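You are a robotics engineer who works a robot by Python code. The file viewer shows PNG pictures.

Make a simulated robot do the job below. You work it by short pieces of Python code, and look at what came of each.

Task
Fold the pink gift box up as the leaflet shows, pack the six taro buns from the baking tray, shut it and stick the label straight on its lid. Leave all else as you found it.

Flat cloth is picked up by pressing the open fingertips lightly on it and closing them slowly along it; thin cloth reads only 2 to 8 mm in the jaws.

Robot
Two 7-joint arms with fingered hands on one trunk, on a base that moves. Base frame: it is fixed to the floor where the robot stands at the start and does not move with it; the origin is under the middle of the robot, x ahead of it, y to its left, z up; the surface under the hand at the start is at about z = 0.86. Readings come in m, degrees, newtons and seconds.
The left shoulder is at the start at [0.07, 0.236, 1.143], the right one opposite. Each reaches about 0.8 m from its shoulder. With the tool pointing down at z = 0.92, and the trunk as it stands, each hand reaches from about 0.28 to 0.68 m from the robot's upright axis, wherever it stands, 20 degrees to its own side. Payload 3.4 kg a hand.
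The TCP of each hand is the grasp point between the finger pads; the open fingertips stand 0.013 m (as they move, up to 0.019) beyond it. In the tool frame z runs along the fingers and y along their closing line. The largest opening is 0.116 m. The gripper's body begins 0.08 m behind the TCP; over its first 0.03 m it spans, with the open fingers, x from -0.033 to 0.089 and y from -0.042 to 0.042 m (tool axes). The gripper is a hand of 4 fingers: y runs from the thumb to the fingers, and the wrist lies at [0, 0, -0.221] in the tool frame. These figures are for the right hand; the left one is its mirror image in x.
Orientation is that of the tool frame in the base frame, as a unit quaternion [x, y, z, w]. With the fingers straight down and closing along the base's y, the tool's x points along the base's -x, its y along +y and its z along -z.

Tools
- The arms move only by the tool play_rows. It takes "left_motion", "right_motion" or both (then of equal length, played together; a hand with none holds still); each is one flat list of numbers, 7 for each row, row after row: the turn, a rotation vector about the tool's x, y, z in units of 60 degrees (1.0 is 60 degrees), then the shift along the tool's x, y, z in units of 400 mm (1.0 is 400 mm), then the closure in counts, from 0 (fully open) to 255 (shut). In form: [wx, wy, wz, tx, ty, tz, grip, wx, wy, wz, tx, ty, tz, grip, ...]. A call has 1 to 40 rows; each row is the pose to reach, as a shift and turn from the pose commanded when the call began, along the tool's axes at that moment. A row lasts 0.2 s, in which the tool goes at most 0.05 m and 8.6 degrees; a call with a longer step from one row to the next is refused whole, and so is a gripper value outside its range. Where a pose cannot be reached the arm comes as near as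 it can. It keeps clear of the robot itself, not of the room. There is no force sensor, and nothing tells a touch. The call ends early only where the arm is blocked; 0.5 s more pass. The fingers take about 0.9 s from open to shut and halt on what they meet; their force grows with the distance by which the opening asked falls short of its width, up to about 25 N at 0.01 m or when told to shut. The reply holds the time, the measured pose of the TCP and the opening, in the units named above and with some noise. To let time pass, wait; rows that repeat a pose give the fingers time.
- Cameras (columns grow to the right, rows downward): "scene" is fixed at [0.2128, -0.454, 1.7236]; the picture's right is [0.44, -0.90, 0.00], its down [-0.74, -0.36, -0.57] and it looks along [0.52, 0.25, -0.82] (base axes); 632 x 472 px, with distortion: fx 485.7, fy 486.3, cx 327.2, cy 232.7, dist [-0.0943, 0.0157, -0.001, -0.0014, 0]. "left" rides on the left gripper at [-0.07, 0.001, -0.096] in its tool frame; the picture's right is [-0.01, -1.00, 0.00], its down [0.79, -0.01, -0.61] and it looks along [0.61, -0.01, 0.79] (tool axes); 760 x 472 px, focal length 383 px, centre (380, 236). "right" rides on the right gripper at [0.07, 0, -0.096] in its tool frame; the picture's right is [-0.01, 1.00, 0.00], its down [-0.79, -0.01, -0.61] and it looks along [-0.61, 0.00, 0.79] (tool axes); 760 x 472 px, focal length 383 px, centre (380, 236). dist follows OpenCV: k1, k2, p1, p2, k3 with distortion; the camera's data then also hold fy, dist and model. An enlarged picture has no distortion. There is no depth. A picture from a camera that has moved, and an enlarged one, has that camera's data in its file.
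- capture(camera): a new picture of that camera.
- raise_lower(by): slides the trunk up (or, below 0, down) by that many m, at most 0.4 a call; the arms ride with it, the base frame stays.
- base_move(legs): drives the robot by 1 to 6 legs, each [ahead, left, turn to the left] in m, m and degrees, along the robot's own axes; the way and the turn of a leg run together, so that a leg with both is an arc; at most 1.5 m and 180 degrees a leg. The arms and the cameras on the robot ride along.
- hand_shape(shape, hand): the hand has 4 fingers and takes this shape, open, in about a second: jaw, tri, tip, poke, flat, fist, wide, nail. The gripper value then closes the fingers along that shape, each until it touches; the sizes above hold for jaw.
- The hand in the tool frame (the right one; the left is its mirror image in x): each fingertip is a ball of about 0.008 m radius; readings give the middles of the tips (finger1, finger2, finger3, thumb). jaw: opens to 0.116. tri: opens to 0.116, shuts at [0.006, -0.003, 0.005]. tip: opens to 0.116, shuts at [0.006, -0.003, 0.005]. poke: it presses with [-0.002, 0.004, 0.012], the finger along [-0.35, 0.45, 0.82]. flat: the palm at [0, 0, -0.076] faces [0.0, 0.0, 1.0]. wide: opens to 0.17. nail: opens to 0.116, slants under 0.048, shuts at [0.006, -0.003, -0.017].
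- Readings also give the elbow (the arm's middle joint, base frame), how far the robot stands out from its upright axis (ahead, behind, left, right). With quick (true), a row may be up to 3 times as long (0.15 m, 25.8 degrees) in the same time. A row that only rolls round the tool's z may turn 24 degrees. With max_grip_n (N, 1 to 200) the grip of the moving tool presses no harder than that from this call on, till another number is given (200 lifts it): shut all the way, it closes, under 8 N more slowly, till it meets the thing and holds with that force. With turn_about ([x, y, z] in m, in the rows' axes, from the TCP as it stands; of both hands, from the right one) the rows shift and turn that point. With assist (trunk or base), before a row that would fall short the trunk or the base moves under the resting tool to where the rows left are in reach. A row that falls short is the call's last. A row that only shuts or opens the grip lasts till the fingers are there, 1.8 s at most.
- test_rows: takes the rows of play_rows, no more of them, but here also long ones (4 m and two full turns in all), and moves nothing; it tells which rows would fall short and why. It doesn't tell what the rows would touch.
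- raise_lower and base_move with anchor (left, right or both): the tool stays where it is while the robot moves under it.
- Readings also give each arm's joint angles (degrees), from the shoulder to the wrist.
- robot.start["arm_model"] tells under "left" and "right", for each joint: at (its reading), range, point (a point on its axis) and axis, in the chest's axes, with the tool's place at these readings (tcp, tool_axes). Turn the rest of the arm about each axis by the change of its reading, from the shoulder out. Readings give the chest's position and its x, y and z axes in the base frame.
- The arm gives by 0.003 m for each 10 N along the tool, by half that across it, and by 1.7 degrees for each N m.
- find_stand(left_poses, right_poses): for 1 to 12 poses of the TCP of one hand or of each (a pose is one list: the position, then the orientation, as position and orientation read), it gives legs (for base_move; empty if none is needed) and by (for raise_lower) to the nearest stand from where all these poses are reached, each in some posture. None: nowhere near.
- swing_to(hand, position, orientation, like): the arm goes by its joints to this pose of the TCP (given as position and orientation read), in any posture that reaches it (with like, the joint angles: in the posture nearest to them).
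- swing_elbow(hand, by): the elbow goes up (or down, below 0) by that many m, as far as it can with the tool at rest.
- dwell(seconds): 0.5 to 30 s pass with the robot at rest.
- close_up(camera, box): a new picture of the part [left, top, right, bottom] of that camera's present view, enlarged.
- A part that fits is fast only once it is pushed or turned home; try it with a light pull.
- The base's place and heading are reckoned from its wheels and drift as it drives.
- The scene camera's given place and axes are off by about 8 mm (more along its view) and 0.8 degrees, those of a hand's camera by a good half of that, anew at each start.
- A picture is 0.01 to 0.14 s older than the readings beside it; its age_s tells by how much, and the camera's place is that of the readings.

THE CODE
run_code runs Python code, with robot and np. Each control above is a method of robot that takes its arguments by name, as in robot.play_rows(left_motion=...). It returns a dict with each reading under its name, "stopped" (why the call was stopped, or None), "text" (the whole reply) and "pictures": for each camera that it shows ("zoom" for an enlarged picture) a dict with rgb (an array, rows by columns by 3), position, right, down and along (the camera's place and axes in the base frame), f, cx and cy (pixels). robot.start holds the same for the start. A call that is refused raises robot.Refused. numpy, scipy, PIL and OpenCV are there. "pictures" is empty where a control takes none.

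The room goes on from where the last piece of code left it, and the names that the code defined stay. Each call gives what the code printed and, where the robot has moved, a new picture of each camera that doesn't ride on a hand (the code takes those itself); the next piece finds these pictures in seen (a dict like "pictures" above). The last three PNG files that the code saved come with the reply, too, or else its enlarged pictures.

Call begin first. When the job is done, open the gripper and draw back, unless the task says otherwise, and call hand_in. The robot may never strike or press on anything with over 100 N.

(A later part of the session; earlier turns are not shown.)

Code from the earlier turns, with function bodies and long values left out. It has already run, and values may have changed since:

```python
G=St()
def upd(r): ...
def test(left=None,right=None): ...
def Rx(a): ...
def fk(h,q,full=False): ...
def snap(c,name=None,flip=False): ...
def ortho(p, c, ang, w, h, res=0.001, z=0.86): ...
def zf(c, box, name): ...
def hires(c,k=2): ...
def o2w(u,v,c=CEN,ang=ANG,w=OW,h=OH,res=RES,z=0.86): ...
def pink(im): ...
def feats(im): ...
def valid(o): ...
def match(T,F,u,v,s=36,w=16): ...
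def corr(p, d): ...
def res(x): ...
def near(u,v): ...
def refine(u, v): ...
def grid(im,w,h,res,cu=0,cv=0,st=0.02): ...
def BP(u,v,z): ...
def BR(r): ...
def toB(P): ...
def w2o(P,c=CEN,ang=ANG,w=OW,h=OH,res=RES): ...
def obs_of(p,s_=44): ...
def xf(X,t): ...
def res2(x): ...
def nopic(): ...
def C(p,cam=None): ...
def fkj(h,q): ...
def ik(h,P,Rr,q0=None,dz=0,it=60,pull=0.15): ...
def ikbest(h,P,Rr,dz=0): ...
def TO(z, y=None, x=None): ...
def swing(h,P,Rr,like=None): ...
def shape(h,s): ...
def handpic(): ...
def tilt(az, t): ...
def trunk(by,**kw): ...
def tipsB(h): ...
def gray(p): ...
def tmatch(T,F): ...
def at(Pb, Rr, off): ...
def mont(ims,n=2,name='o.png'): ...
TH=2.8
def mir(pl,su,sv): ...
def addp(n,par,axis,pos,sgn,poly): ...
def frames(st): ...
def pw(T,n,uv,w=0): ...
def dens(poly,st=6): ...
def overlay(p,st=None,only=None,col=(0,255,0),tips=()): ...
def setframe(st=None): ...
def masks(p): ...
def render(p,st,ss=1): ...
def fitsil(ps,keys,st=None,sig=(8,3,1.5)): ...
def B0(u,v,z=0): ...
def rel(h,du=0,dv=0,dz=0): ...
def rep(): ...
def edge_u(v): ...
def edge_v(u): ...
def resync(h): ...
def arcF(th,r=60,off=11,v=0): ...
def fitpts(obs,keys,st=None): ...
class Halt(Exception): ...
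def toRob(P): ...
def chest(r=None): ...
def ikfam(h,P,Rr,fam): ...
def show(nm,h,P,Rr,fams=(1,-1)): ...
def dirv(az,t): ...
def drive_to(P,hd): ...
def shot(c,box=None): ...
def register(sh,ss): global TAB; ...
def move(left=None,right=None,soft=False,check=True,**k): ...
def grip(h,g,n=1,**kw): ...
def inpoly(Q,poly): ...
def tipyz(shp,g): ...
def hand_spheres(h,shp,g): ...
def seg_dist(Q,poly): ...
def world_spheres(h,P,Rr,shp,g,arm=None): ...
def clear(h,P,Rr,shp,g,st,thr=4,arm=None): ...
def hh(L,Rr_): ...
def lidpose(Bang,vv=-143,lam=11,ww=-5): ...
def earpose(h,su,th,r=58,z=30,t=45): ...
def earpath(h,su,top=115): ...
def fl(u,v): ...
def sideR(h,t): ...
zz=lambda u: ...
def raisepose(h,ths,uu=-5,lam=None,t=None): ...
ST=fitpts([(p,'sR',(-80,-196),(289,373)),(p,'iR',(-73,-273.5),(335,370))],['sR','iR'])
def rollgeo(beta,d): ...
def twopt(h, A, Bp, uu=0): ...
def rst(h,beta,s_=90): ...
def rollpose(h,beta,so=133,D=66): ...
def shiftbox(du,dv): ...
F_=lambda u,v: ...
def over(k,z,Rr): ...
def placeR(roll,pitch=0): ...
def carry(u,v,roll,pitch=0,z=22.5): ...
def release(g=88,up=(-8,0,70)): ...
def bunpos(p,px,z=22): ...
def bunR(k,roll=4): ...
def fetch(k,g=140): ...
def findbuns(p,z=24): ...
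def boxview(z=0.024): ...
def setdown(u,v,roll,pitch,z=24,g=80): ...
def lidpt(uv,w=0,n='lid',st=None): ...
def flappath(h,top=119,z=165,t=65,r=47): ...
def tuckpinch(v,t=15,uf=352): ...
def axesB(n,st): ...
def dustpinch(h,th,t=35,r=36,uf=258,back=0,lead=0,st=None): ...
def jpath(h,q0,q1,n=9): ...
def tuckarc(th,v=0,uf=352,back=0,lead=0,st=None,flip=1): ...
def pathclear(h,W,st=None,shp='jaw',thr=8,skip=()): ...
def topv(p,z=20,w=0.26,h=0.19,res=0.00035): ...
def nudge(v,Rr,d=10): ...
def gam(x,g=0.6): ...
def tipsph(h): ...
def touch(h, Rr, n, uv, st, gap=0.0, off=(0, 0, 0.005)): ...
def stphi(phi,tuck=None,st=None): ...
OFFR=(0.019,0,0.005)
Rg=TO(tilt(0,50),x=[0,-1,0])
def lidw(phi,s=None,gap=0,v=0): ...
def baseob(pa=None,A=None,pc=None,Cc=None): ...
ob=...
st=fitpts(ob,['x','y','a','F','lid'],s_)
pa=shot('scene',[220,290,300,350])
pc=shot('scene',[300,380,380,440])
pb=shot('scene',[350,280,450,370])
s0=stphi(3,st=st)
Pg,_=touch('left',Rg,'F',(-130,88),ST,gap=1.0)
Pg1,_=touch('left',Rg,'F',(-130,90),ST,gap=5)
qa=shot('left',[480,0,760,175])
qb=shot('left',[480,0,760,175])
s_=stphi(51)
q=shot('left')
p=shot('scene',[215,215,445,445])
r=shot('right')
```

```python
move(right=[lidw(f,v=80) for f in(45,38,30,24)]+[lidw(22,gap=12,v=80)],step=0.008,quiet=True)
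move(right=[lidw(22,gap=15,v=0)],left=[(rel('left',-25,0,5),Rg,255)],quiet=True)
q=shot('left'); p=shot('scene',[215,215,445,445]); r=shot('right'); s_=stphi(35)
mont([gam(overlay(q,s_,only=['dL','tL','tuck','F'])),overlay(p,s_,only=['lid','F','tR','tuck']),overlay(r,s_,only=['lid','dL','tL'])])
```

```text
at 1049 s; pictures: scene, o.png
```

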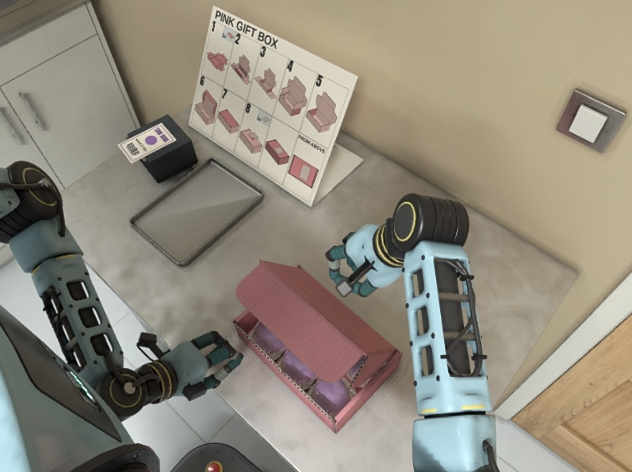

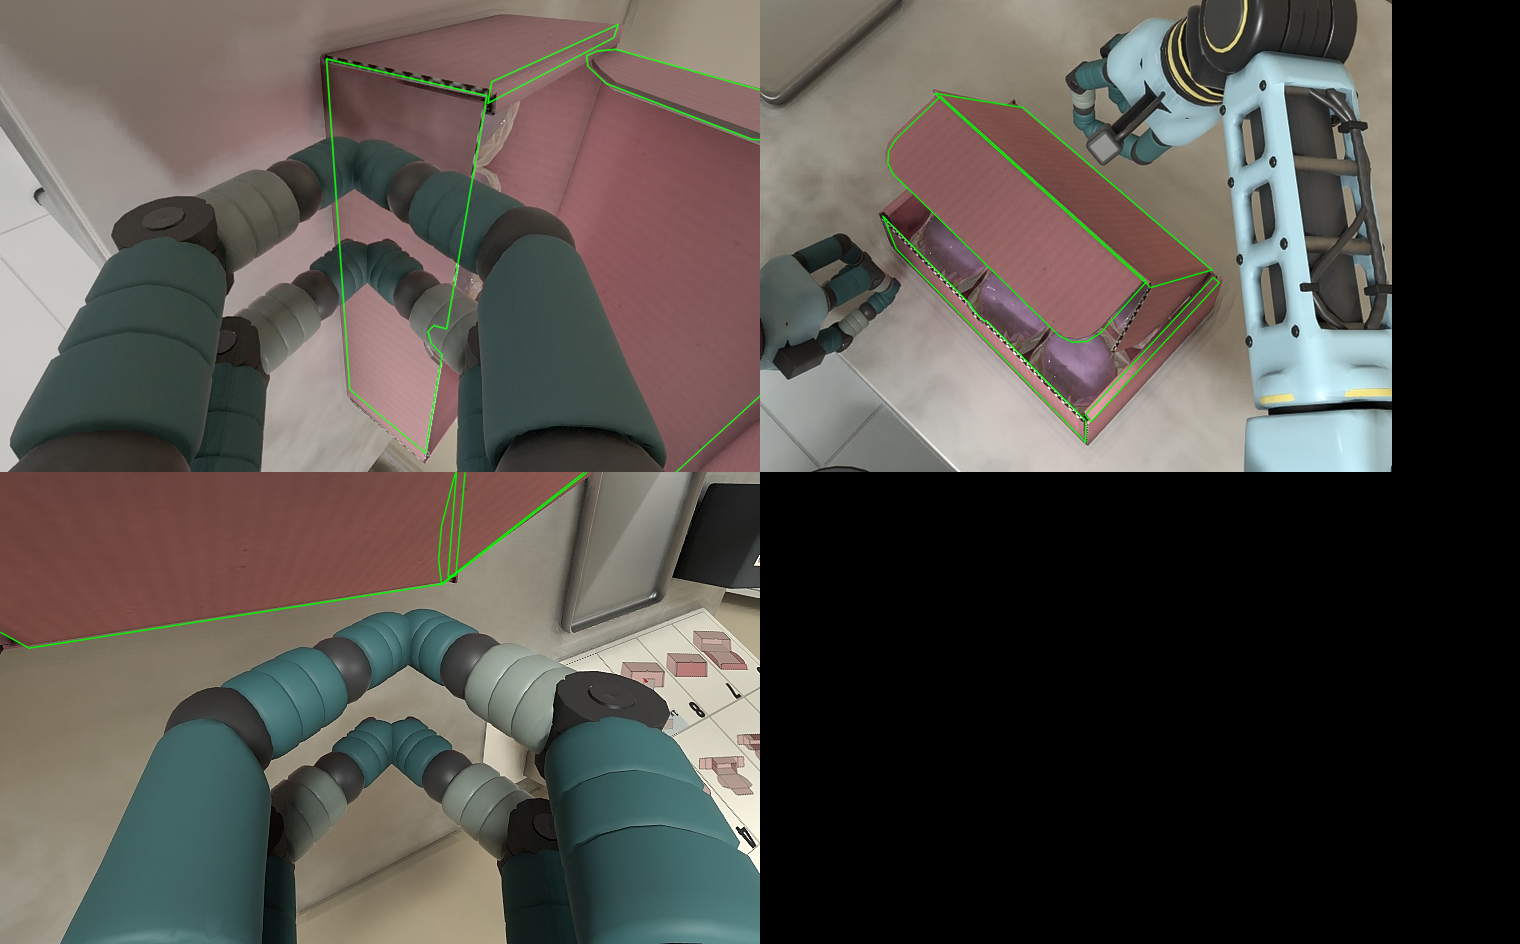

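```python
ST['lid']=35+90-ST['B']; ST['dL']=88; ST['dR']=89
def tuckw(phi,th,r=42,v=10,gap=0,st=None):
    t=np.interp(phi+th,[100,165],[38,52]); Rr=TO(tilt(0,t),x=[0,-1,0])
    return (touch('left',Rr,'tuck',(305+r,v),stphi(phi,th,st),gap=gap)[0],Rr,255)
SEQ=[(35,65),(40,72),(45,79),(50,86),(55,93),(58,100),(60,104),(64,104),(68,104),(72,103)]
for phi,th in SEQ:
    s_=stphi(phi,th); L=tuckw(phi,th); Rr_=lidw(phi,v=-10); tip=lidpt((372,0),-1.4,'tuck',s_)
    print(phi,th,'tip',np.round(tip[[0,2]],1),'L',np.round(toB(L[0])),hh(L[:2]+('jaw',255),Rr_[:2]+('jaw',255)),{k:v for k,v in clear('left',*L[:2],'jaw',255,s_,thr=8).items() if not k.startswith('tuck')})
print(lidpt((-151,50),1.4,'F'))
Wl=[(BP(-170,60,120),Rg,255),(BP(-140,20,220),TO(tilt(0,40),x=[0,-1,0]),255),tuckw(35,65,gap=20)]
print(pathclear('left',Wl,thr=15)); print(test(left=[w[:2] for w in Wl]+[tuckw(*x)[:2] for x in SEQ])[:400])
```

```text
35 65 tip [-73.  189.2] L [-53.  10. 207.] (30, 'prox-x', 'cam') {}
40 72 tip [-80.  167.5] L [-63.  10. 189.] (35, 'prox-x', 'cam') {}
45 79 tip [-83.6 145.9] L [-71.  10. 171.] (40, 'prox-x', 'cam') {}
50 86 tip [-83.9 125.1] L [-76.  10. 152.] (44, 'dist-x', 'tip-x') {}
55 93 tip [-81.2 105.6] L [-79.  10. 135.] (41, 'dist-x', 'tip-x') {}
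58 100 tip [-75.4  93.4] L [-78.  10. 123.] (37, 'dist-x', 'tip-x') {}
60 104 tip [-71.6  86.3] L [-77.  10. 116.] (35, 'dist-x', 'tip-x') {}
64 104 tip [-72.1  75.6] L [-80.  10. 105.] (33, 'dist-x', 'tip-x') {}
68 104 tip [-71.9  64.9] L [-82.  10.  94.] (31, 'dist-x', 'tip-x') {'F:tip+o': 4, 'F:tip+x': 4, 'F:dist+o': 7}
72 103 tip [-72.1  54.3] L [-83.  10.  83.] (29, 'dist-x', 'tip-x') {'F:tip+o': -6, 'F:tip+x': -6, 'F:tip-o': 2, 'lid:dist-x': 8, 'lid:dist-o': 8}
[-78.6321  50.      73.4127]
{}
left hand would fall short: row 2, 3, 4 (row 2: the arm would meet the robot's body; short by 0.028 m and 2.0 degrees; another posture of the arm reaches the last pose; with assist the robot looks for a place from which the rows are in reach)
left fingertips at the last pose, as now bent (base frame): [[0.444, -0.227, 0.935], [0.434, -0.263, 0.938], [0.439, -0.265, 0.945], [0.449, -0.23, 0.943]]
at 1049 s; pictures: scene
```

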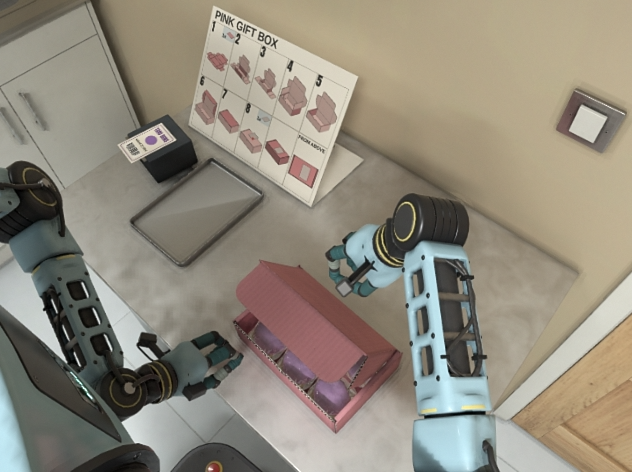

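```python
R40=TO(tilt(0,40),x=[0,-1,0])
Wl=[(BP(-120,150,110),Rg,255),(BP(-95,170,235),R40,255),(BP(-60,90,238),R40,255),tuckw(35,65,gap=20)]
print(pathclear('left',Wl,thr=15)); print(test(left=[w[:2] for w in Wl]+[tuckw(*x)[:2] for x in SEQ])[:300])
print(hh(Wl[-1][:2]+('jaw',255),(*G.cmd['right'],'jaw',255)))
move(left=Wl)
move(left=[tuckw(35,65,gap=3)],right=[lidw(35,gap=3,v=-10)],step=0.008)
q=shot('left'); p=shot('scene',[215,215,445,445]); r=shot('right')
mont([gam(overlay(q,only=['dR','tR','tuck','F'])),overlay(p,only=['lid','F','tR','tuck']),overlay(r,only=['lid','tuck'])])
```

```text
{}
left hand would fall short: row 2 (row 2: joint 4 at its end (1 is at the shoulder); short by 0.035 m and 3.0 degrees; another posture of the arm reaches the last pose; with assist the robot looks for a place from which the rows are in reach)
left fingertips at the last pose, as now bent (base frame
(49, 'knuckle-x', 'cam')
left hand would fall short: row 7, 8, 9 (row 7: joint 4 at its end (1 is at the shoulder); short by 0.009 m and 1.0 degrees; another posture of the arm reaches the last pose; with assist the robot looks for a place from which the rows are in reach)
left fingertips at the last pose, as now bent (base frame): [[0.468, -0.235, 1.078], [0.458, -0.272, 1.081], [0.464, -0.274, 1.087], [0.475, -0.238, 1.085]]
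Traceback (most recent call last):
  File "code184", line 6, in <module>
    move(left=Wl)
    ~~~~^^^^^^^^^
  File "code54", line 8, in move
    if 'fall short' in t: print(t[:500]); raise Halt('would fall short')
                                          ^^^^^^^^^^^^^^^^^^^^^^^^^^^^^^
Halt: would fall short
at 1049 s; pictures: scene
```

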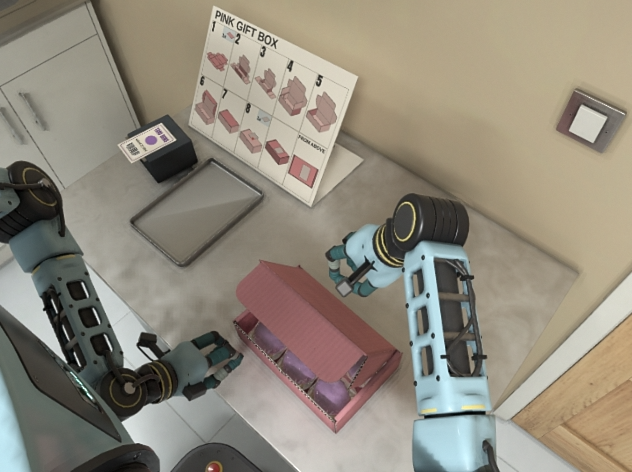

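```python
R20=TO(tilt(0,20),x=[0,-1,0])
Wl=[(BP(-115,90,140),TO(tilt(0,35),x=[0,-1,0]),255),(BP(-105,70,222),R20,255),tuckw(35,65,gap=20)]
print(pathclear('left',Wl,thr=15)); t=test(left=[w[:2] for w in Wl]+[tuckw(*x)[:2] for x in SEQ]); print(t[:300])
print([hh(w[:2]+('jaw',255),(*G.cmd['right'],'jaw',255)) for w in Wl])
if 'every row' in t:
    move(left=Wl)
    move(left=[tuckw(35,65,gap=3)],right=[lidw(35,gap=3,v=-10)],step=0.008)
    q=shot('left'); p=shot('scene',[215,215,445,445]); r=shot('right')
    mont([gam(overlay(q,only=['dR','tR','tuck','F'])),overlay(p,only=['lid','F','tR','tuck']),overlay(r,only=['lid','tuck'])])
```

```text
{}
every row is in reach
left fingertips at the last pose, as now bent (base frame): [[0.444, -0.227, 0.935], [0.434, -0.263, 0.938], [0.439, -0.265, 0.945], [0.449, -0.23, 0.943]]
[(156, 'knuckle-x', 'tip+x'), (115, 'knuckle-x', 'cam'), (49, 'knuckle-x', 'cam')]
L p [ 0.4631 -0.2521  1.0851] err mm [-0.6  2.1 -1.4] angerr [ 0.2  0.4 -0.1] gap 0.0 j [  57   14  -99  123   16 -101  -82] elb [0.47 0.06 1.26]
L p [ 0.4681 -0.2553  1.0691] err mm [ 1.6 -0.2 -0.6] angerr [ 0.1  0.3 -0.1] gap 0.0 j [  56   14 -101  120   15  -98  -82] elb [0.47 0.07 1.26]
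R p [ 0.5443 -0.3037  1.0489] err mm [-1.2  0.6 -2.4] angerr [-0.   0.1  0. ] gap 0.0001 j [ 28  33 -43 103  63 -81 -40] elb [ 0.25 -0.55  1.21]
at 1053 s; pictures: scene, o.png
```

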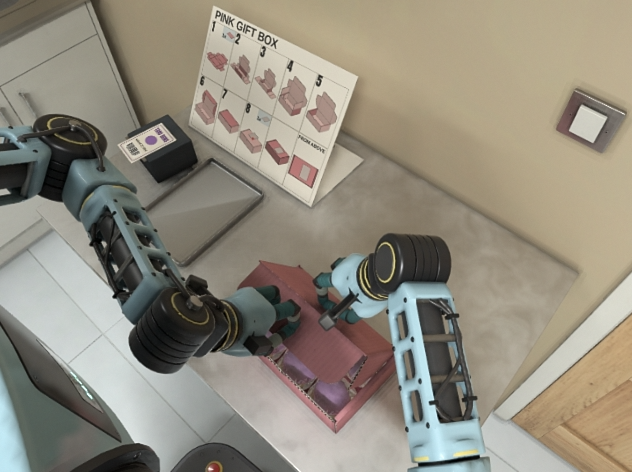

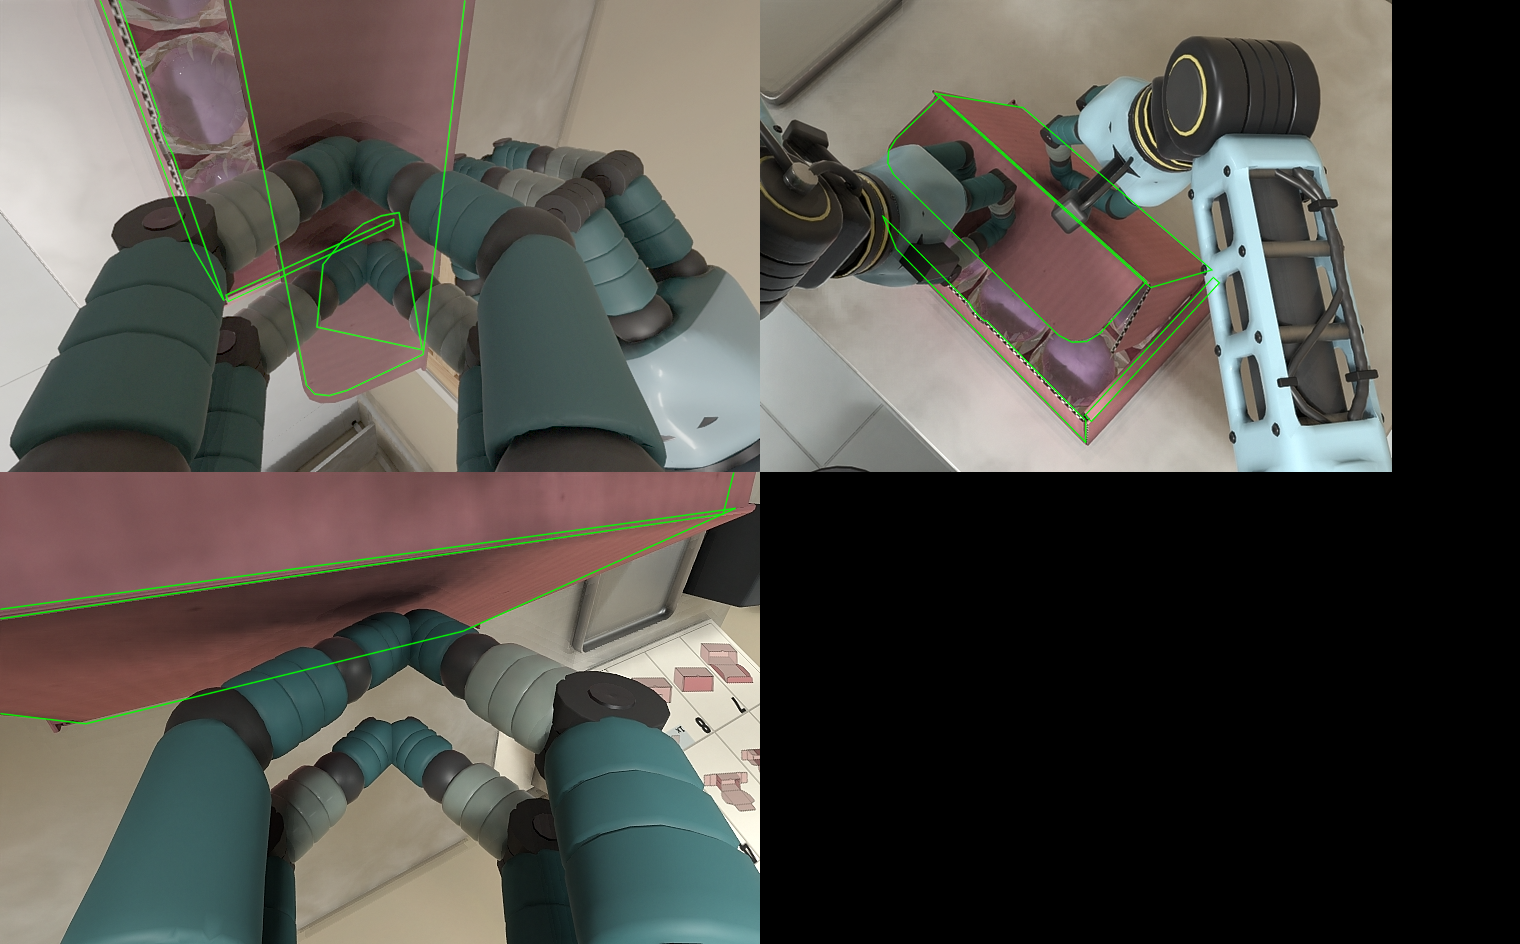

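```python
def both(seq,step=0.006,**k): return move(left=[tuckw(f,t) for f,t in seq],right=[lidw(f,v=-10) for f,t in seq],step=step,**k)
def look3(s_):
    q=shot('left'); p=shot('scene',[225,270,425,440]); r=shot('right'); z=shot('scene',[290,350,390,435])
    mont([gam(overlay(q,s_,only=['tuck','F'])),overlay(p,s_,only=['lid','F','tR','tuck']),overlay(r,s_,only=['lid','tuck']),z]); return q,p,r,z
both([(35,65),(39,73),(44,81),(49,88),(54,93)])
s_=stphi(54,93); q,p,r,z=look3(s_)
```

```text
L p [ 0.4428 -0.2474  0.9979] err mm [-0.6  0.1  0.5] angerr [ 0.1  0.2 -0.1] gap 0.0 j [  49   11 -116  111   -6  -96  -71] elb [0.44 0.06 1.22]
R p [ 0.513  -0.2934  1.0199] err mm [-1.   1.1 -1.4] angerr [-0.1 -0.   0. ] gap 0.0001 j [ 20  36 -44 110  56 -74 -36] elb [ 0.22 -0.56  1.2 ]
at 1057 s; pictures: scene, o.png
```

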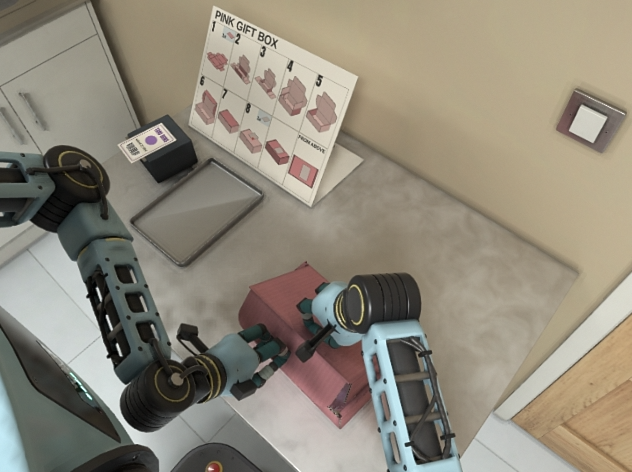

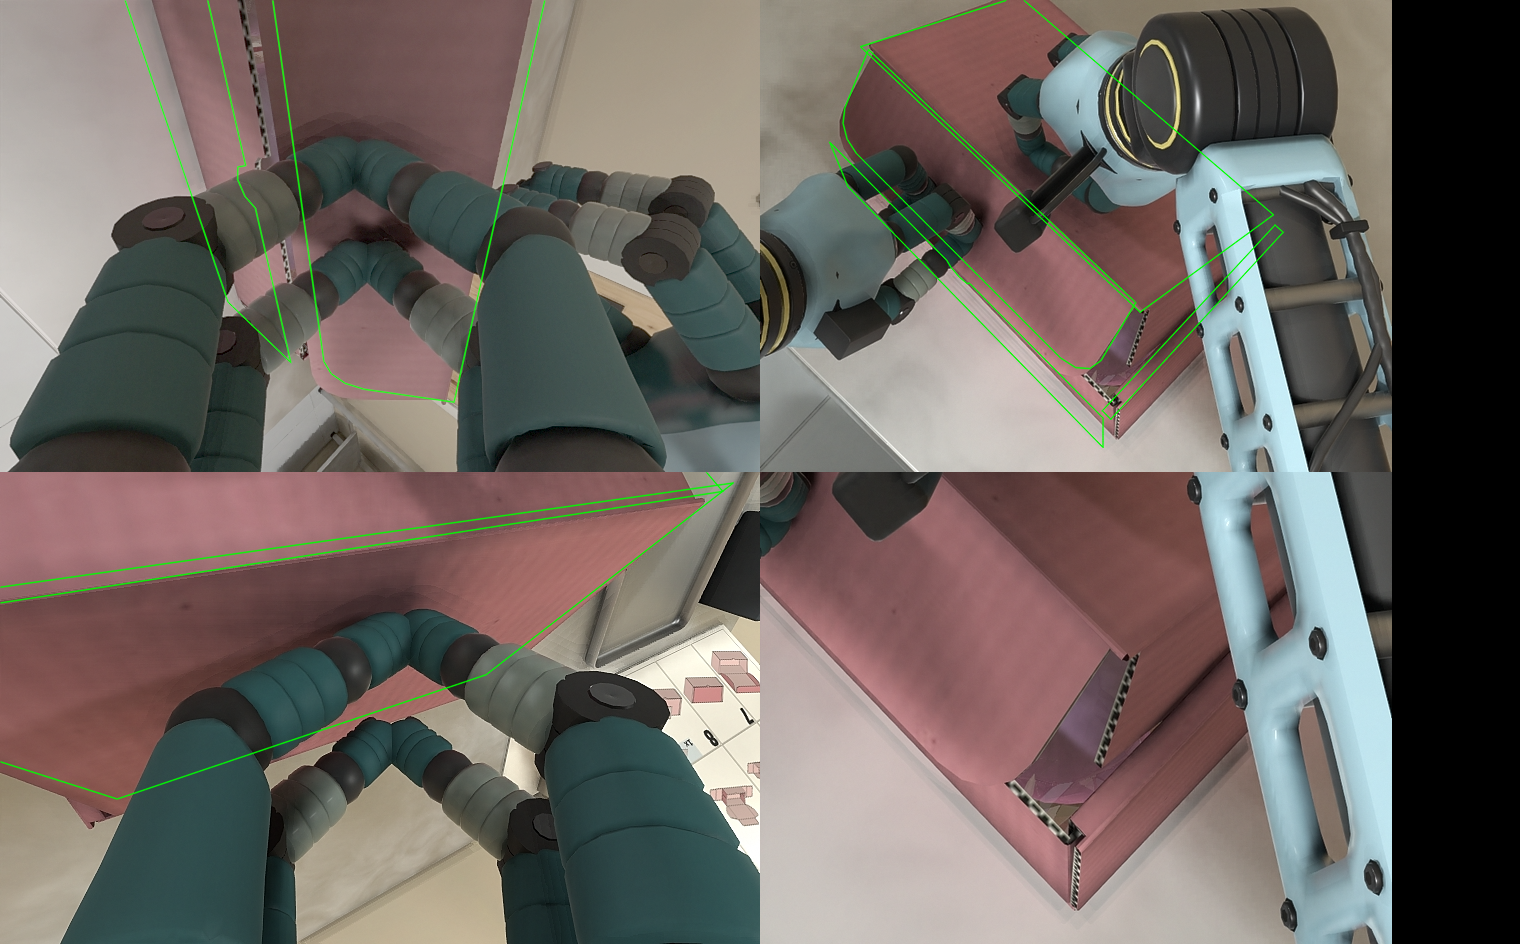

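```python
ob=[(z,'F',[(-151,-120)],(313,365)),(z,'F',[(-79,-120)],(315,434)),(z,'lid',[(305,-112)],(368,186)),(z,'tR',[(-76,-199)],(319,352)),
(q,'F',[(-151,120),(-151,20)],(244,10)),(q,'F',[(-151,-120),(-151,-20)],(289,270)),(q,'tuck',[(372,-87),(372,87)],(258,5)),(q,'tuck',[(372,-87),(372,87)],(276,150)),(q,'tuck',[(372,-87),(372,87)],(311,350)),
(q,'tuck',[(305,-87),(305,87)],(528,10)),(q,'tuck',[(305,-87),(305,87)],(500,150)),(r,'lid',[(305,112)],(701,30)),(r,'B',[(151,-120)],(92,352)),(p,'lid',[(305,112)],(110,45))]
st=fitpts(ob,['x','y','a','B','lid','tuck'],s_); print(toB(np.array([st['x']/1000,st['y']/1000,0.86])), 'phi',st['lid']+st['B']-90)
q,p,r,z=look3(st)
T=frames(st)
for h,n in(('left','tuck'),('right','lid')):
    print(h,np.round([np.linalg.inv(T[n][0])@(BP(*t)-T[n][1]) for t in tipsB(h)],1).tolist())
```

```text
{'x': 526.7, 'y': -287.4, 'a': -19.3, 'B': 92.2, 'lid': 54.6, 'tuck': 77.8} [-0.3  3.9 -4.3 -5.3  1.6 -0.3  4.8  6.8  3.9 -1.4  1.  -2.7  2.2  1.2  2.7  2.9  1.7  4.4 -5.1  1.  -1. ]
[13.7309 -1.7362  0.    ] phi 56.827617214690235
left [[353.9, 28.7, -8.5], [351.2, -9.3, -9.9], [341.3, -8.9, -9.5], [344.1, 28.1, -10.5]]
right [[286.7, -2.3, -13.5], [255.3, -4.8, -33.7], [251.8, -12.2, -30.5], [285.6, -10.9, -11.9]]
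at 1057 s; pictures: o.png
```

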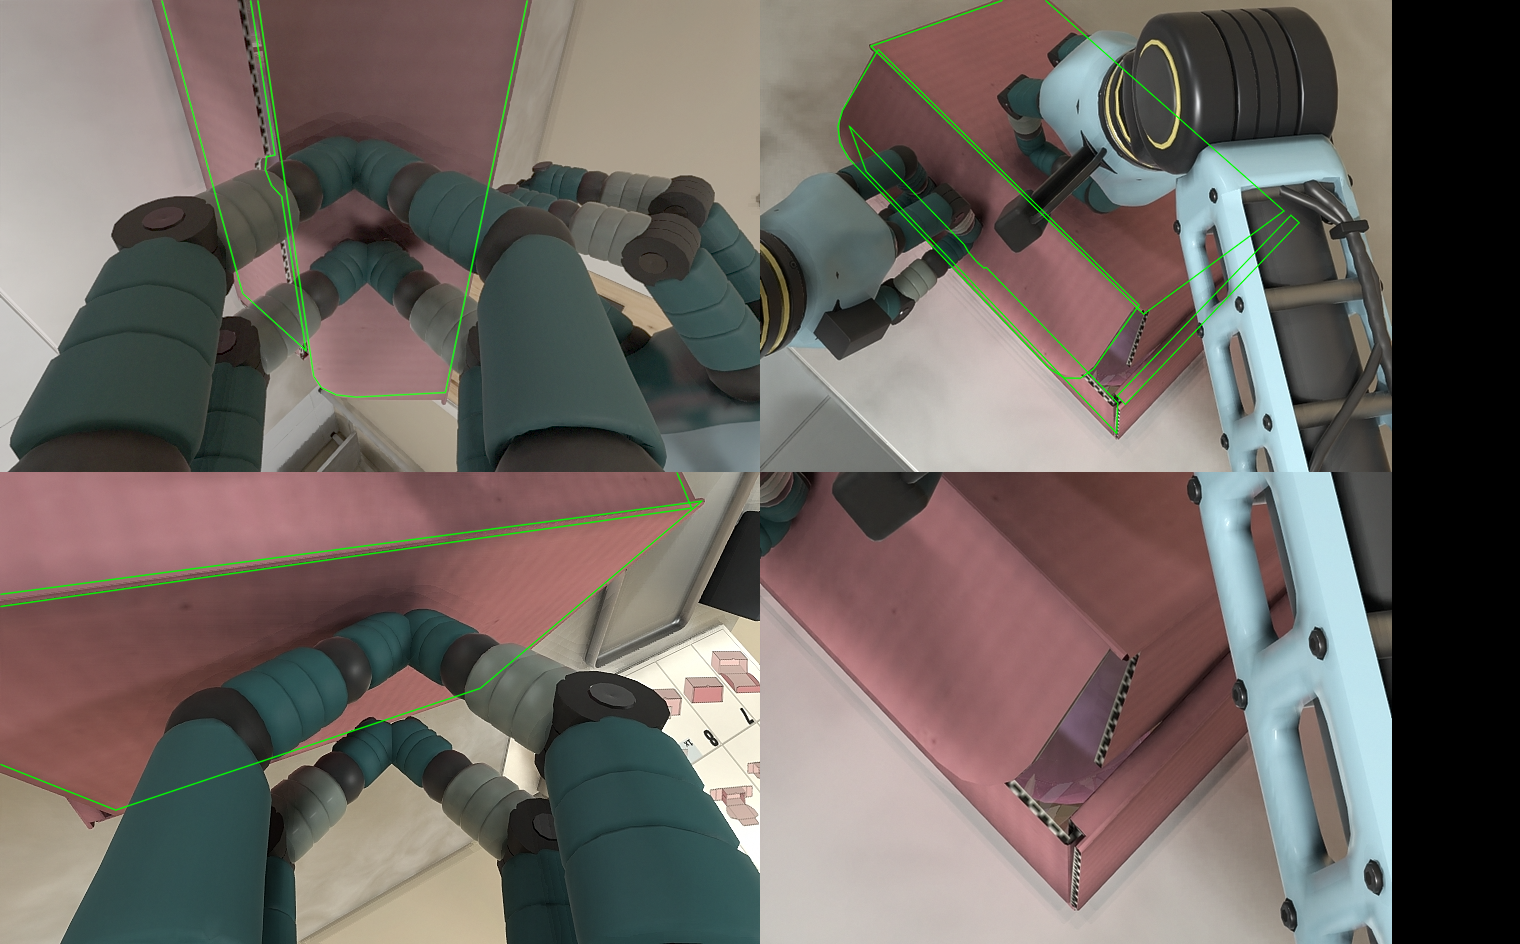

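```python
ST.update(st); setframe(); print(toB(chest()[0]),[round(float(edge_u(v))) for v in (-123,0,123)])
sA=stphi(41,65)
for az,t,v in[(90,35,0),(100,35,0),(90,50,0),(100,50,0),(100,50,-40),(95,42,-25)]:
    Rr=TO(tilt(az,t),x=[-1,0,0]); P,nm=touch('right',Rr,'B',(138,v),ST,off=OFFR)
    print(az,t,v,np.round(toB(P)),nm,[(dz,round(ik('right',P,Rr,dz=dz)[1]*1000),int(ik('right',P,Rr,dz=dz)[0][3])) for dz in(0,-0.05,-0.1)],{k:v for k,v in clear('right',P,Rr,'jaw',255,sA,thr=12).items() if 'cam' in k or 'lid' in k})
```

```text
[-418.4213   -1.0166  552.1   ] [-173, -183, -193]
90 35 0 [106.  -3.  65.] knuckle-x [(0, 0, 58), (-0.05, 0, 70), (-0.1, 0, 79)] {'lid:cam': -5, 'lid:knuckle-x': 1, 'lid:prox-x': 1}
100 35 0 [106.  -2.  63.] tip-x [(0, 0, 47), (-0.05, 0, 61), (-0.1, 0, 71)] {'lid:dist+x': 1, 'lid:knuckle-x': 3, 'lid:dist-x': 4}
90 50 0 [107.  -4.  64.] prox-x [(0, 0, 47), (-0.05, 0, 63), (-0.1, 0, 74)] {'lid:cam': -17, 'lid:prox-x': 0, 'lid:dist+x': 2, 'dR:cam': 9}
100 50 0 [106.  -2.  62.] tip-x [(0, 0, 26), (-0.05, 0, 50), (-0.1, 0, 63)] {'lid:cam': -4, 'lid:dist+x': 1, 'lid:tip+x': 4, 'dR:cam': 9}
100 50 -40 [106. -42.  62.] tip-x [(0, 0, 30), (-0.05, 0, 52), (-0.1, 0, 65)] {'lid:cam': 1, 'lid:dist+x': 1, 'lid:tip+x': 4, 'dR:cam': 1}
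95 42 -25 [105. -28.  64.] tip-x [(0, 0, 50), (-0.05, 0, 64), (-0.1, 0, 74)] {'lid:cam': -5, 'lid:dist+x': 1, 'lid:prox-x': 1, 'dR:cam': 0}
at 1057 s; pictures: none, as the robot has not moved
```

```python
Rb=TO(tilt(101,35),x=[-1,0,0]); Pb,_=touch('right',Rb,'B',(136,5),ST,off=OFFR,gap=1.0); Pb1,_=touch('right',Rb,'B',(136,5),ST,off=OFFR,gap=10)
Wr=[lidw(57,gap=25,v=-10),(BP(75,0,165),Rb,255),(BP(120,0,115),Rb,255),(Pb1,Rb,255)]
print(pathclear('right',Wr,thr=10)); move(right=Wr,quiet=True); move(right=[(Pb,Rb,255)],step=0.004)
GV=154; print(tipyz('jaw',GV))
def vblock(phi,th,r=42,v=5,gap=0,g=GV,st=None):
    s_=stphi(phi,th,st); y,zt=tipyz('jaw',g); D=2*y*1000; w=-(8+TH/2+gap)
    lo=lidpt((305+r,v),w,'tuck',s_); ds=np.linspace(0,70,701); U=np.array([lidpt((305-d,v),w,'lid',s_) for d in(0,70)]); U=U[0]+(U[1]-U[0])*ds[:,None]/70
    i=np.abs(np.linalg.norm(U-lo,axis=1)-D).argmin(); up=U[i]; e=(lo-up)/np.linalg.norm(lo-up); t=np.degrees(np.arctan2(-e[2],-e[0]))
    Rr=TO(tilt(0,t),x=[0,-1,0]); return at((lo+up)/2,Rr,[0,0,zt]),Rr,g,dict(d=ds[i],t=t,up=up,lo=lo,st=s_)
for phi,th in[(41,65),(46,76),(51,86),(56,95),(60,102),(64,103),(68,103)]:
    P,Rr,g,I=vblock(phi,th); print(phi,th,round(I['d']),round(I['t']),'tip',np.round(lidpt((372,0),-1.4,'tuck',I['st'])[[0,2]],1),hh((P,Rr,'jaw',g),(Pb,Rb,'jaw',255)),{k:v for k,v in clear('left',P,Rr,'jaw',g,I['st'],thr=5).items() if 'tip' not in k or k[0]=='F'})
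print(lidpt((-151,50),1.4,'F'))
```

```text
{'B:tip-x': 10}
R p [ 0.6283 -0.3186  0.9181] err mm [-0.3  0.8 -3. ] angerr [ 0.   0.  -0.1] gap 0.0001 j [ 38  12 -42  46  71 -67 -77] elb [ 0.32 -0.47  1.21]
(0.030972549019607845, 0.005)
41 65 18 -4 tip [-89.6 172.5] (46, 'tip-x', 'cam') {}
46 76 20 7 tip [-92.1 146. ] (48, 'tip-x', 'cam') {}
51 86 23 16 tip [-90.2 122.2] (51, 'tip-x', 'cam') {}
56 95 28 23 tip [-85.1 101.5] (53, 'dist-x', 'cam') {}
60 102 32 28 tip [-79.2  87.1] (54, 'dist-x', 'cam') {}
64 103 33 32 tip [-78.6  75.9] (58, 'dist-x', 'cam') {}
68 103 33 36 tip [-78.4  65.1] (63, 'dist-x', 'cam') {}
[-78.6321  50.      73.4127]
at 1060 s; pictures: scene
```

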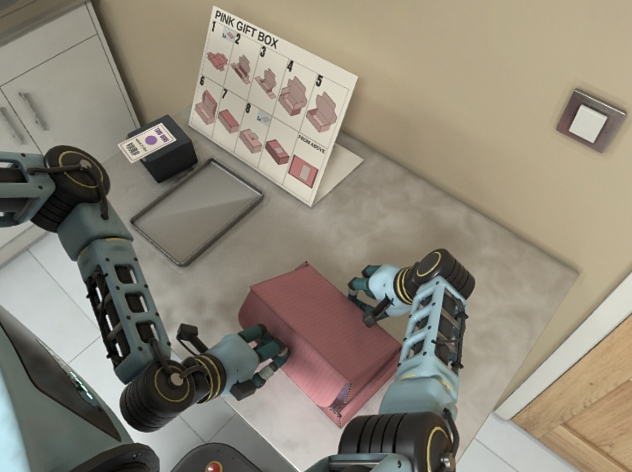

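```python
ST['B']=90.0
Wl=[tuckw(50,70,gap=2),tuckw(44,65,gap=4),tuckw(38,62,gap=18)]
move(left=Wl,step=0.01,quiet=True)
P,Rr,g,I=vblock(41,65,gap=0); Ph=P+[0,0,0.035]
move(left=[(Ph,Rr,GV)],step=0.015)
s_=stphi(42,65); q,p,r,z=look3(s_)
```

```text
L p [ 0.4972 -0.2718  1.0837] err mm [ 0.7 -0.3 -1. ] angerr [ 0.2  0.3 -0.1] gap 0.0444 j [  59    6  -77   90   63 -100 -110] elb [0.48 0.02 1.28]
at 1065 s; pictures: scene, o.png
```

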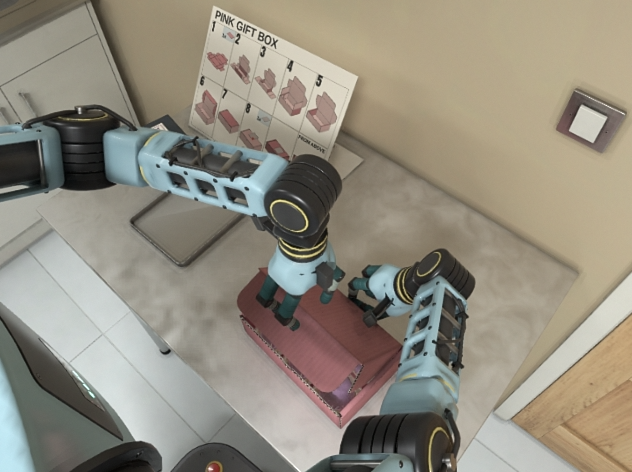

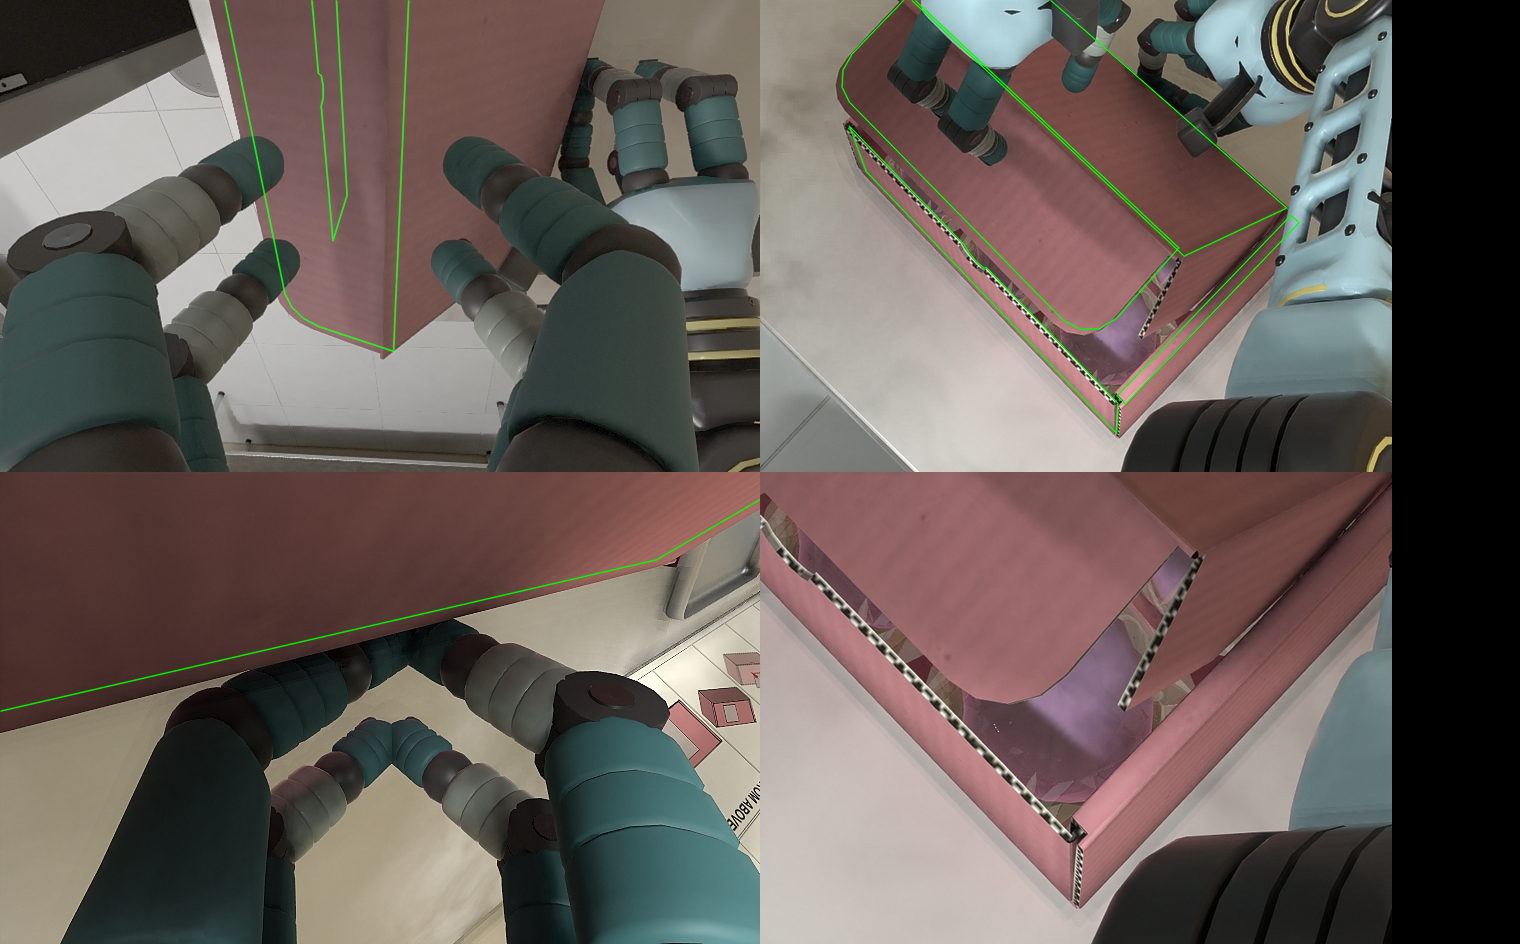

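```python
def vmove(seq,step=0.006,**k): return move(left=[vblock(f,t,**k)[:3] for f,t in seq],step=step,ang=3)
move(left=[vblock(43,65,gap=1)[:3]],step=0.008,quiet=True)
vmove([(45,74),(48,83),(52,90),(56,95)])
s_=stphi(56,95); q,p,r,z=look3(s_)
```

```text
L p [ 0.4793 -0.2637  1.005 ] err mm [-1.2  2.2  0.9] angerr [ 0.3  0.1 -0.1] gap 0.0455 j [ 52  13 -95 105  27 -87 -92] elb [0.46 0.06 1.24]
at 1069 s; pictures: scene, o.png
```

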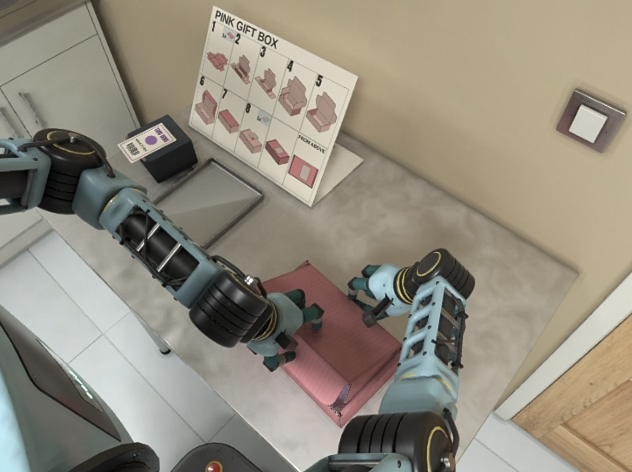

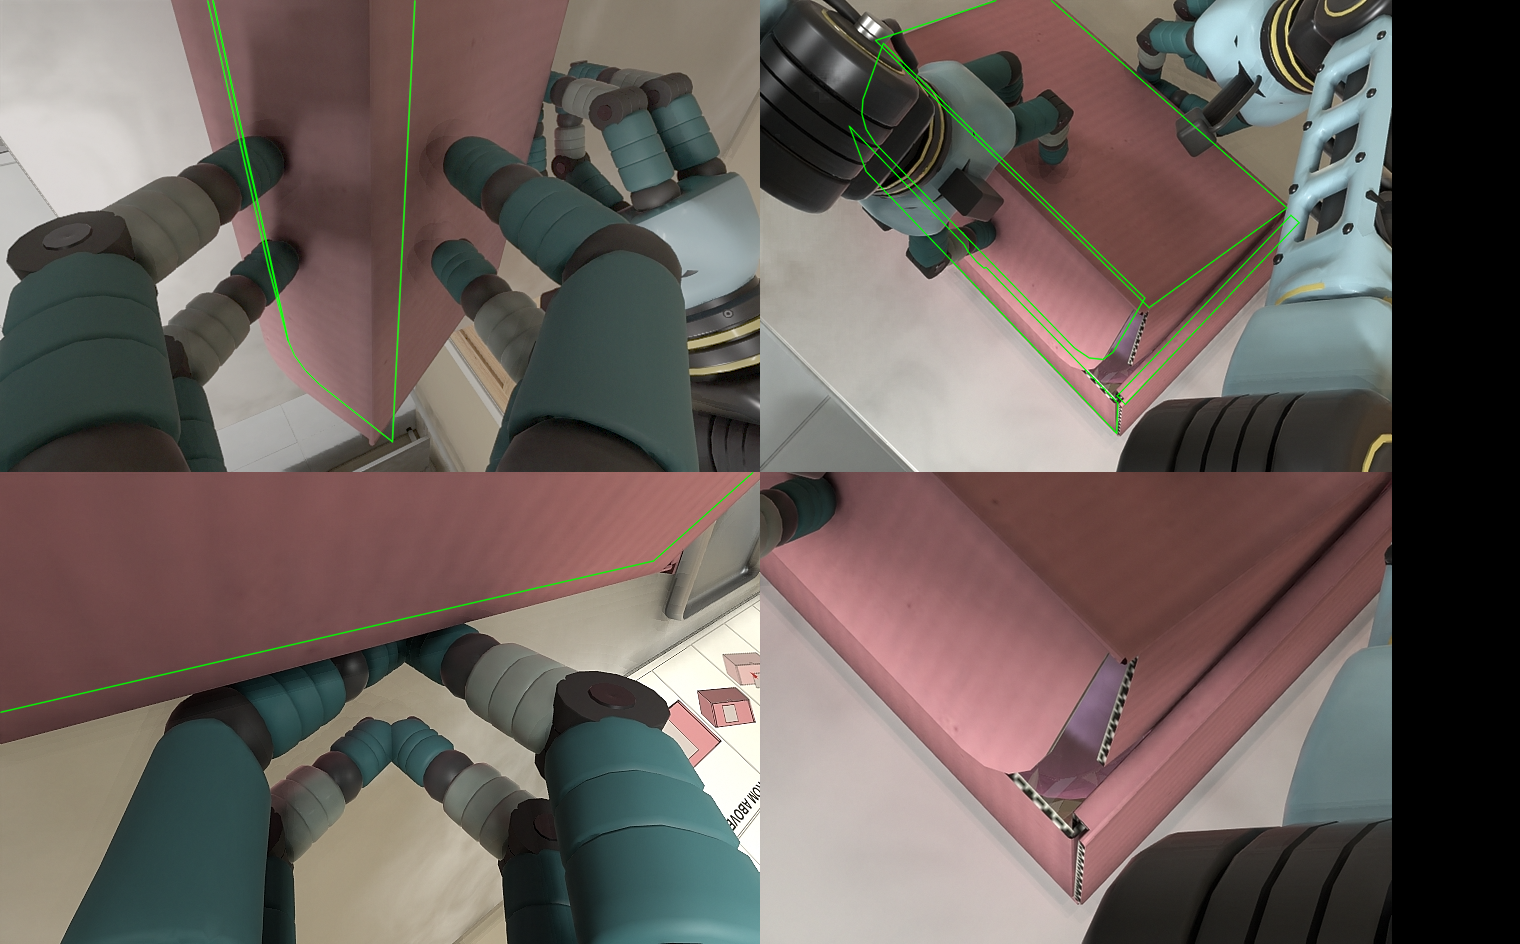

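```python
ob=[(z,'F',[(-151,-120)],(316,363)),(z,'F',[(-79,-120)],(319,427)),(z,'lid',[(305,-112)],(367,190)),(z,'tR',[(-76,-199)],(322,348)),
(q,'tuck',[(372,-87),(372,87)],(175,5)),(q,'tuck',[(372,-87),(372,87)],(202,110)),(q,'tuck',[(372,-87),(372,87)],(264,335)),
(q,'tuck',[(305,-87),(305,87)],(368,10)),(q,'tuck',[(305,-87),(305,87)],(371,300)),(q,'lid',[(305,-112)],(373,441)),(q,'lid',[(151,-112),(151,112)],(567,5)),(q,'lid',[(151,-112),(151,112)],(535,130)),(z,'tuck',[(372,-87),(372,87)],(190,281))]
st=fitpts(ob,['x','y','a','B','lid','tuck'],s_); print(toB(np.array([st['x']/1000,st['y']/1000,0.86])), 'phi',st['lid']+st['B']-90)
q,p,r,z=look3(st)
T=frames(st)
for n in('tuck','lid'):
    print(n,np.round([np.linalg.inv(T[n][0])@(BP(*t)-T[n][1]) for t in tipsB('left')],1).tolist())
print('tip',lidpt((372,0),-1.4,'tuck',st),'wall',lidpt((-151,0),1.4,'F',st), np.round(tipsB('right')))
```

```text
{'x': 528.8, 'y': -287.5, 'a': -19.3, 'B': 91.9, 'lid': 57.3, 'tuck': 87.4} [-0.1 -0.5 -5.3 -4.3 -2.6  3.9  5.   4.5  2.8  0.9  0.7 -2.  -1.5  0.6 -3.2  0.9  1.  -4.8]
[1.9681 0.5165 0.    ] phi 59.21954851423942
tuck [[338.8, 25.4, -7.0], [338.0, -12.9, -9.2], [287.6, -12.4, 25.4], [287.5, 25.1, 26.1]]
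lid [[313.5, 25.4, 33.4], [315.7, -12.9, 32.6], [278.8, -12.4, -16.2], [278.1, 25.1, -16.3]]
tip [-91.7916   0.5799  97.0056] wall [-76.6639   0.5697  73.4127] [[ 87.  11.  60.]
 [125.  11.  56.]
 [125.   3.  51.]
 [ 87.   3.  55.]]
at 1069 s; pictures: o.png
```

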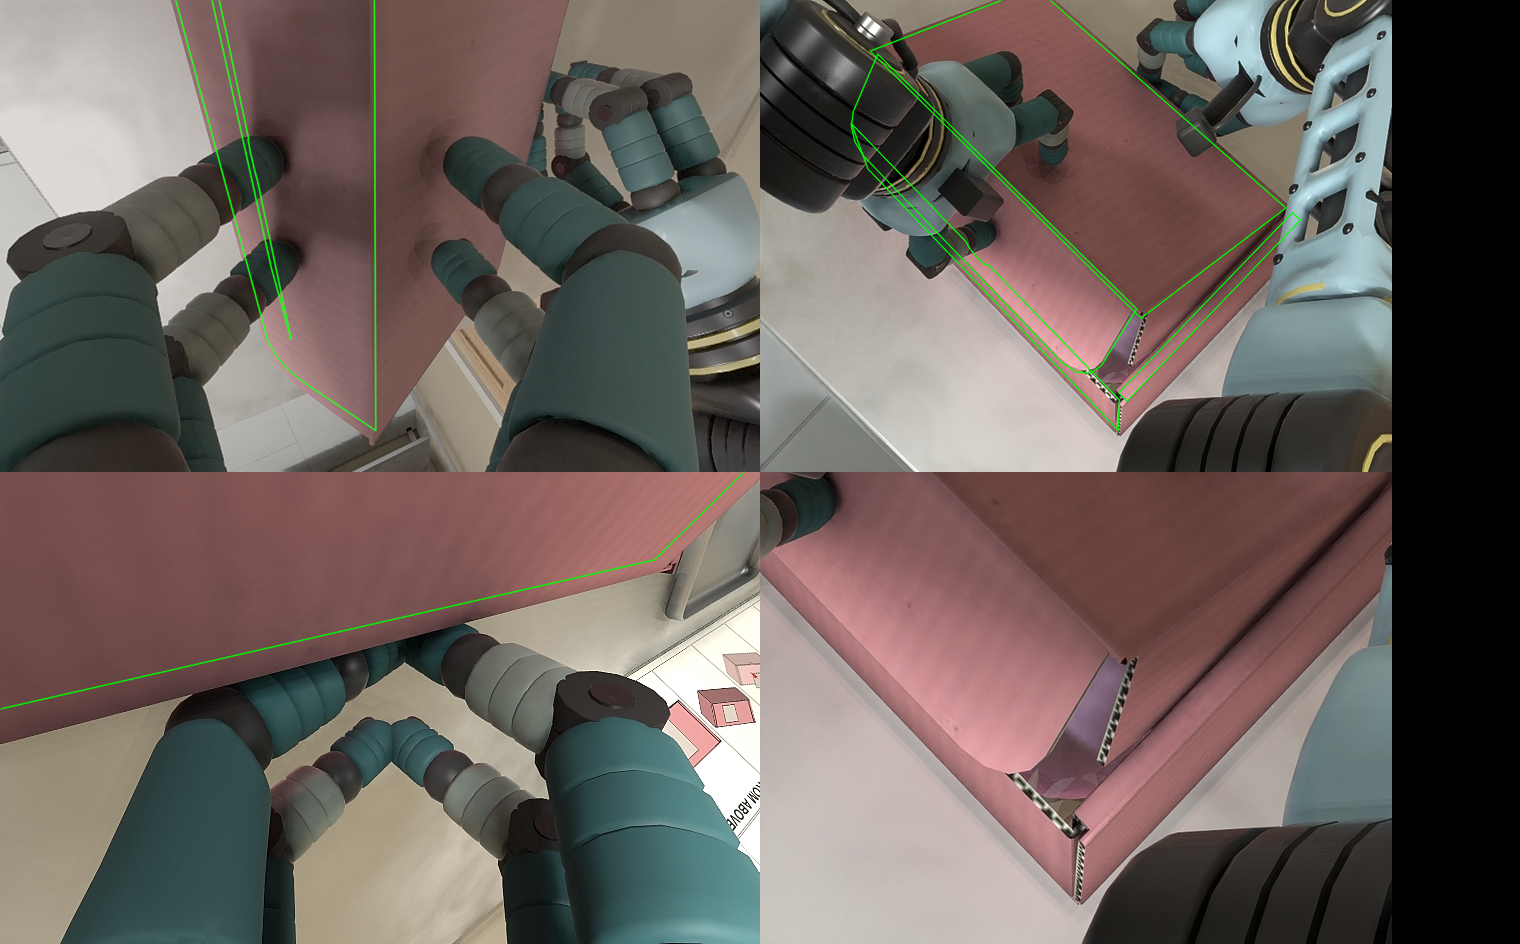

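```python
ST.update(st); setframe()
for th in(100,103,105): print(th,[np.round(lidpt((372,0),-1.4,'tuck',stphi(f,th))[[0,2]],1) for f in(59,64,68)])
vmove([(59,89),(59,97),(59,104)],r=34,step=0.004)
s_=stphi(59,104); q,p,r,z=look3(s_)
```

```text
100 [array([-80.7,  90.6]), array([-81.6,  76.9]), array([-81.5,  65.8])]
103 [array([-77.4,  89.4]), array([-78.3,  75.9]), array([-78.1,  65.1])]
105 [array([-75.2,  88.7]), array([-76. ,  75.4]), array([-75.7,  64.7])]
L p [ 0.4857 -0.2675  0.9957] err mm [-1.5  0.2 -0.1] angerr [ 0.1  0.5 -0.2] gap 0.046 j [ 52  12 -91  99  37 -85 -99] elb [0.46 0.06 1.24]
at 1072 s; pictures: scene, o.png
```

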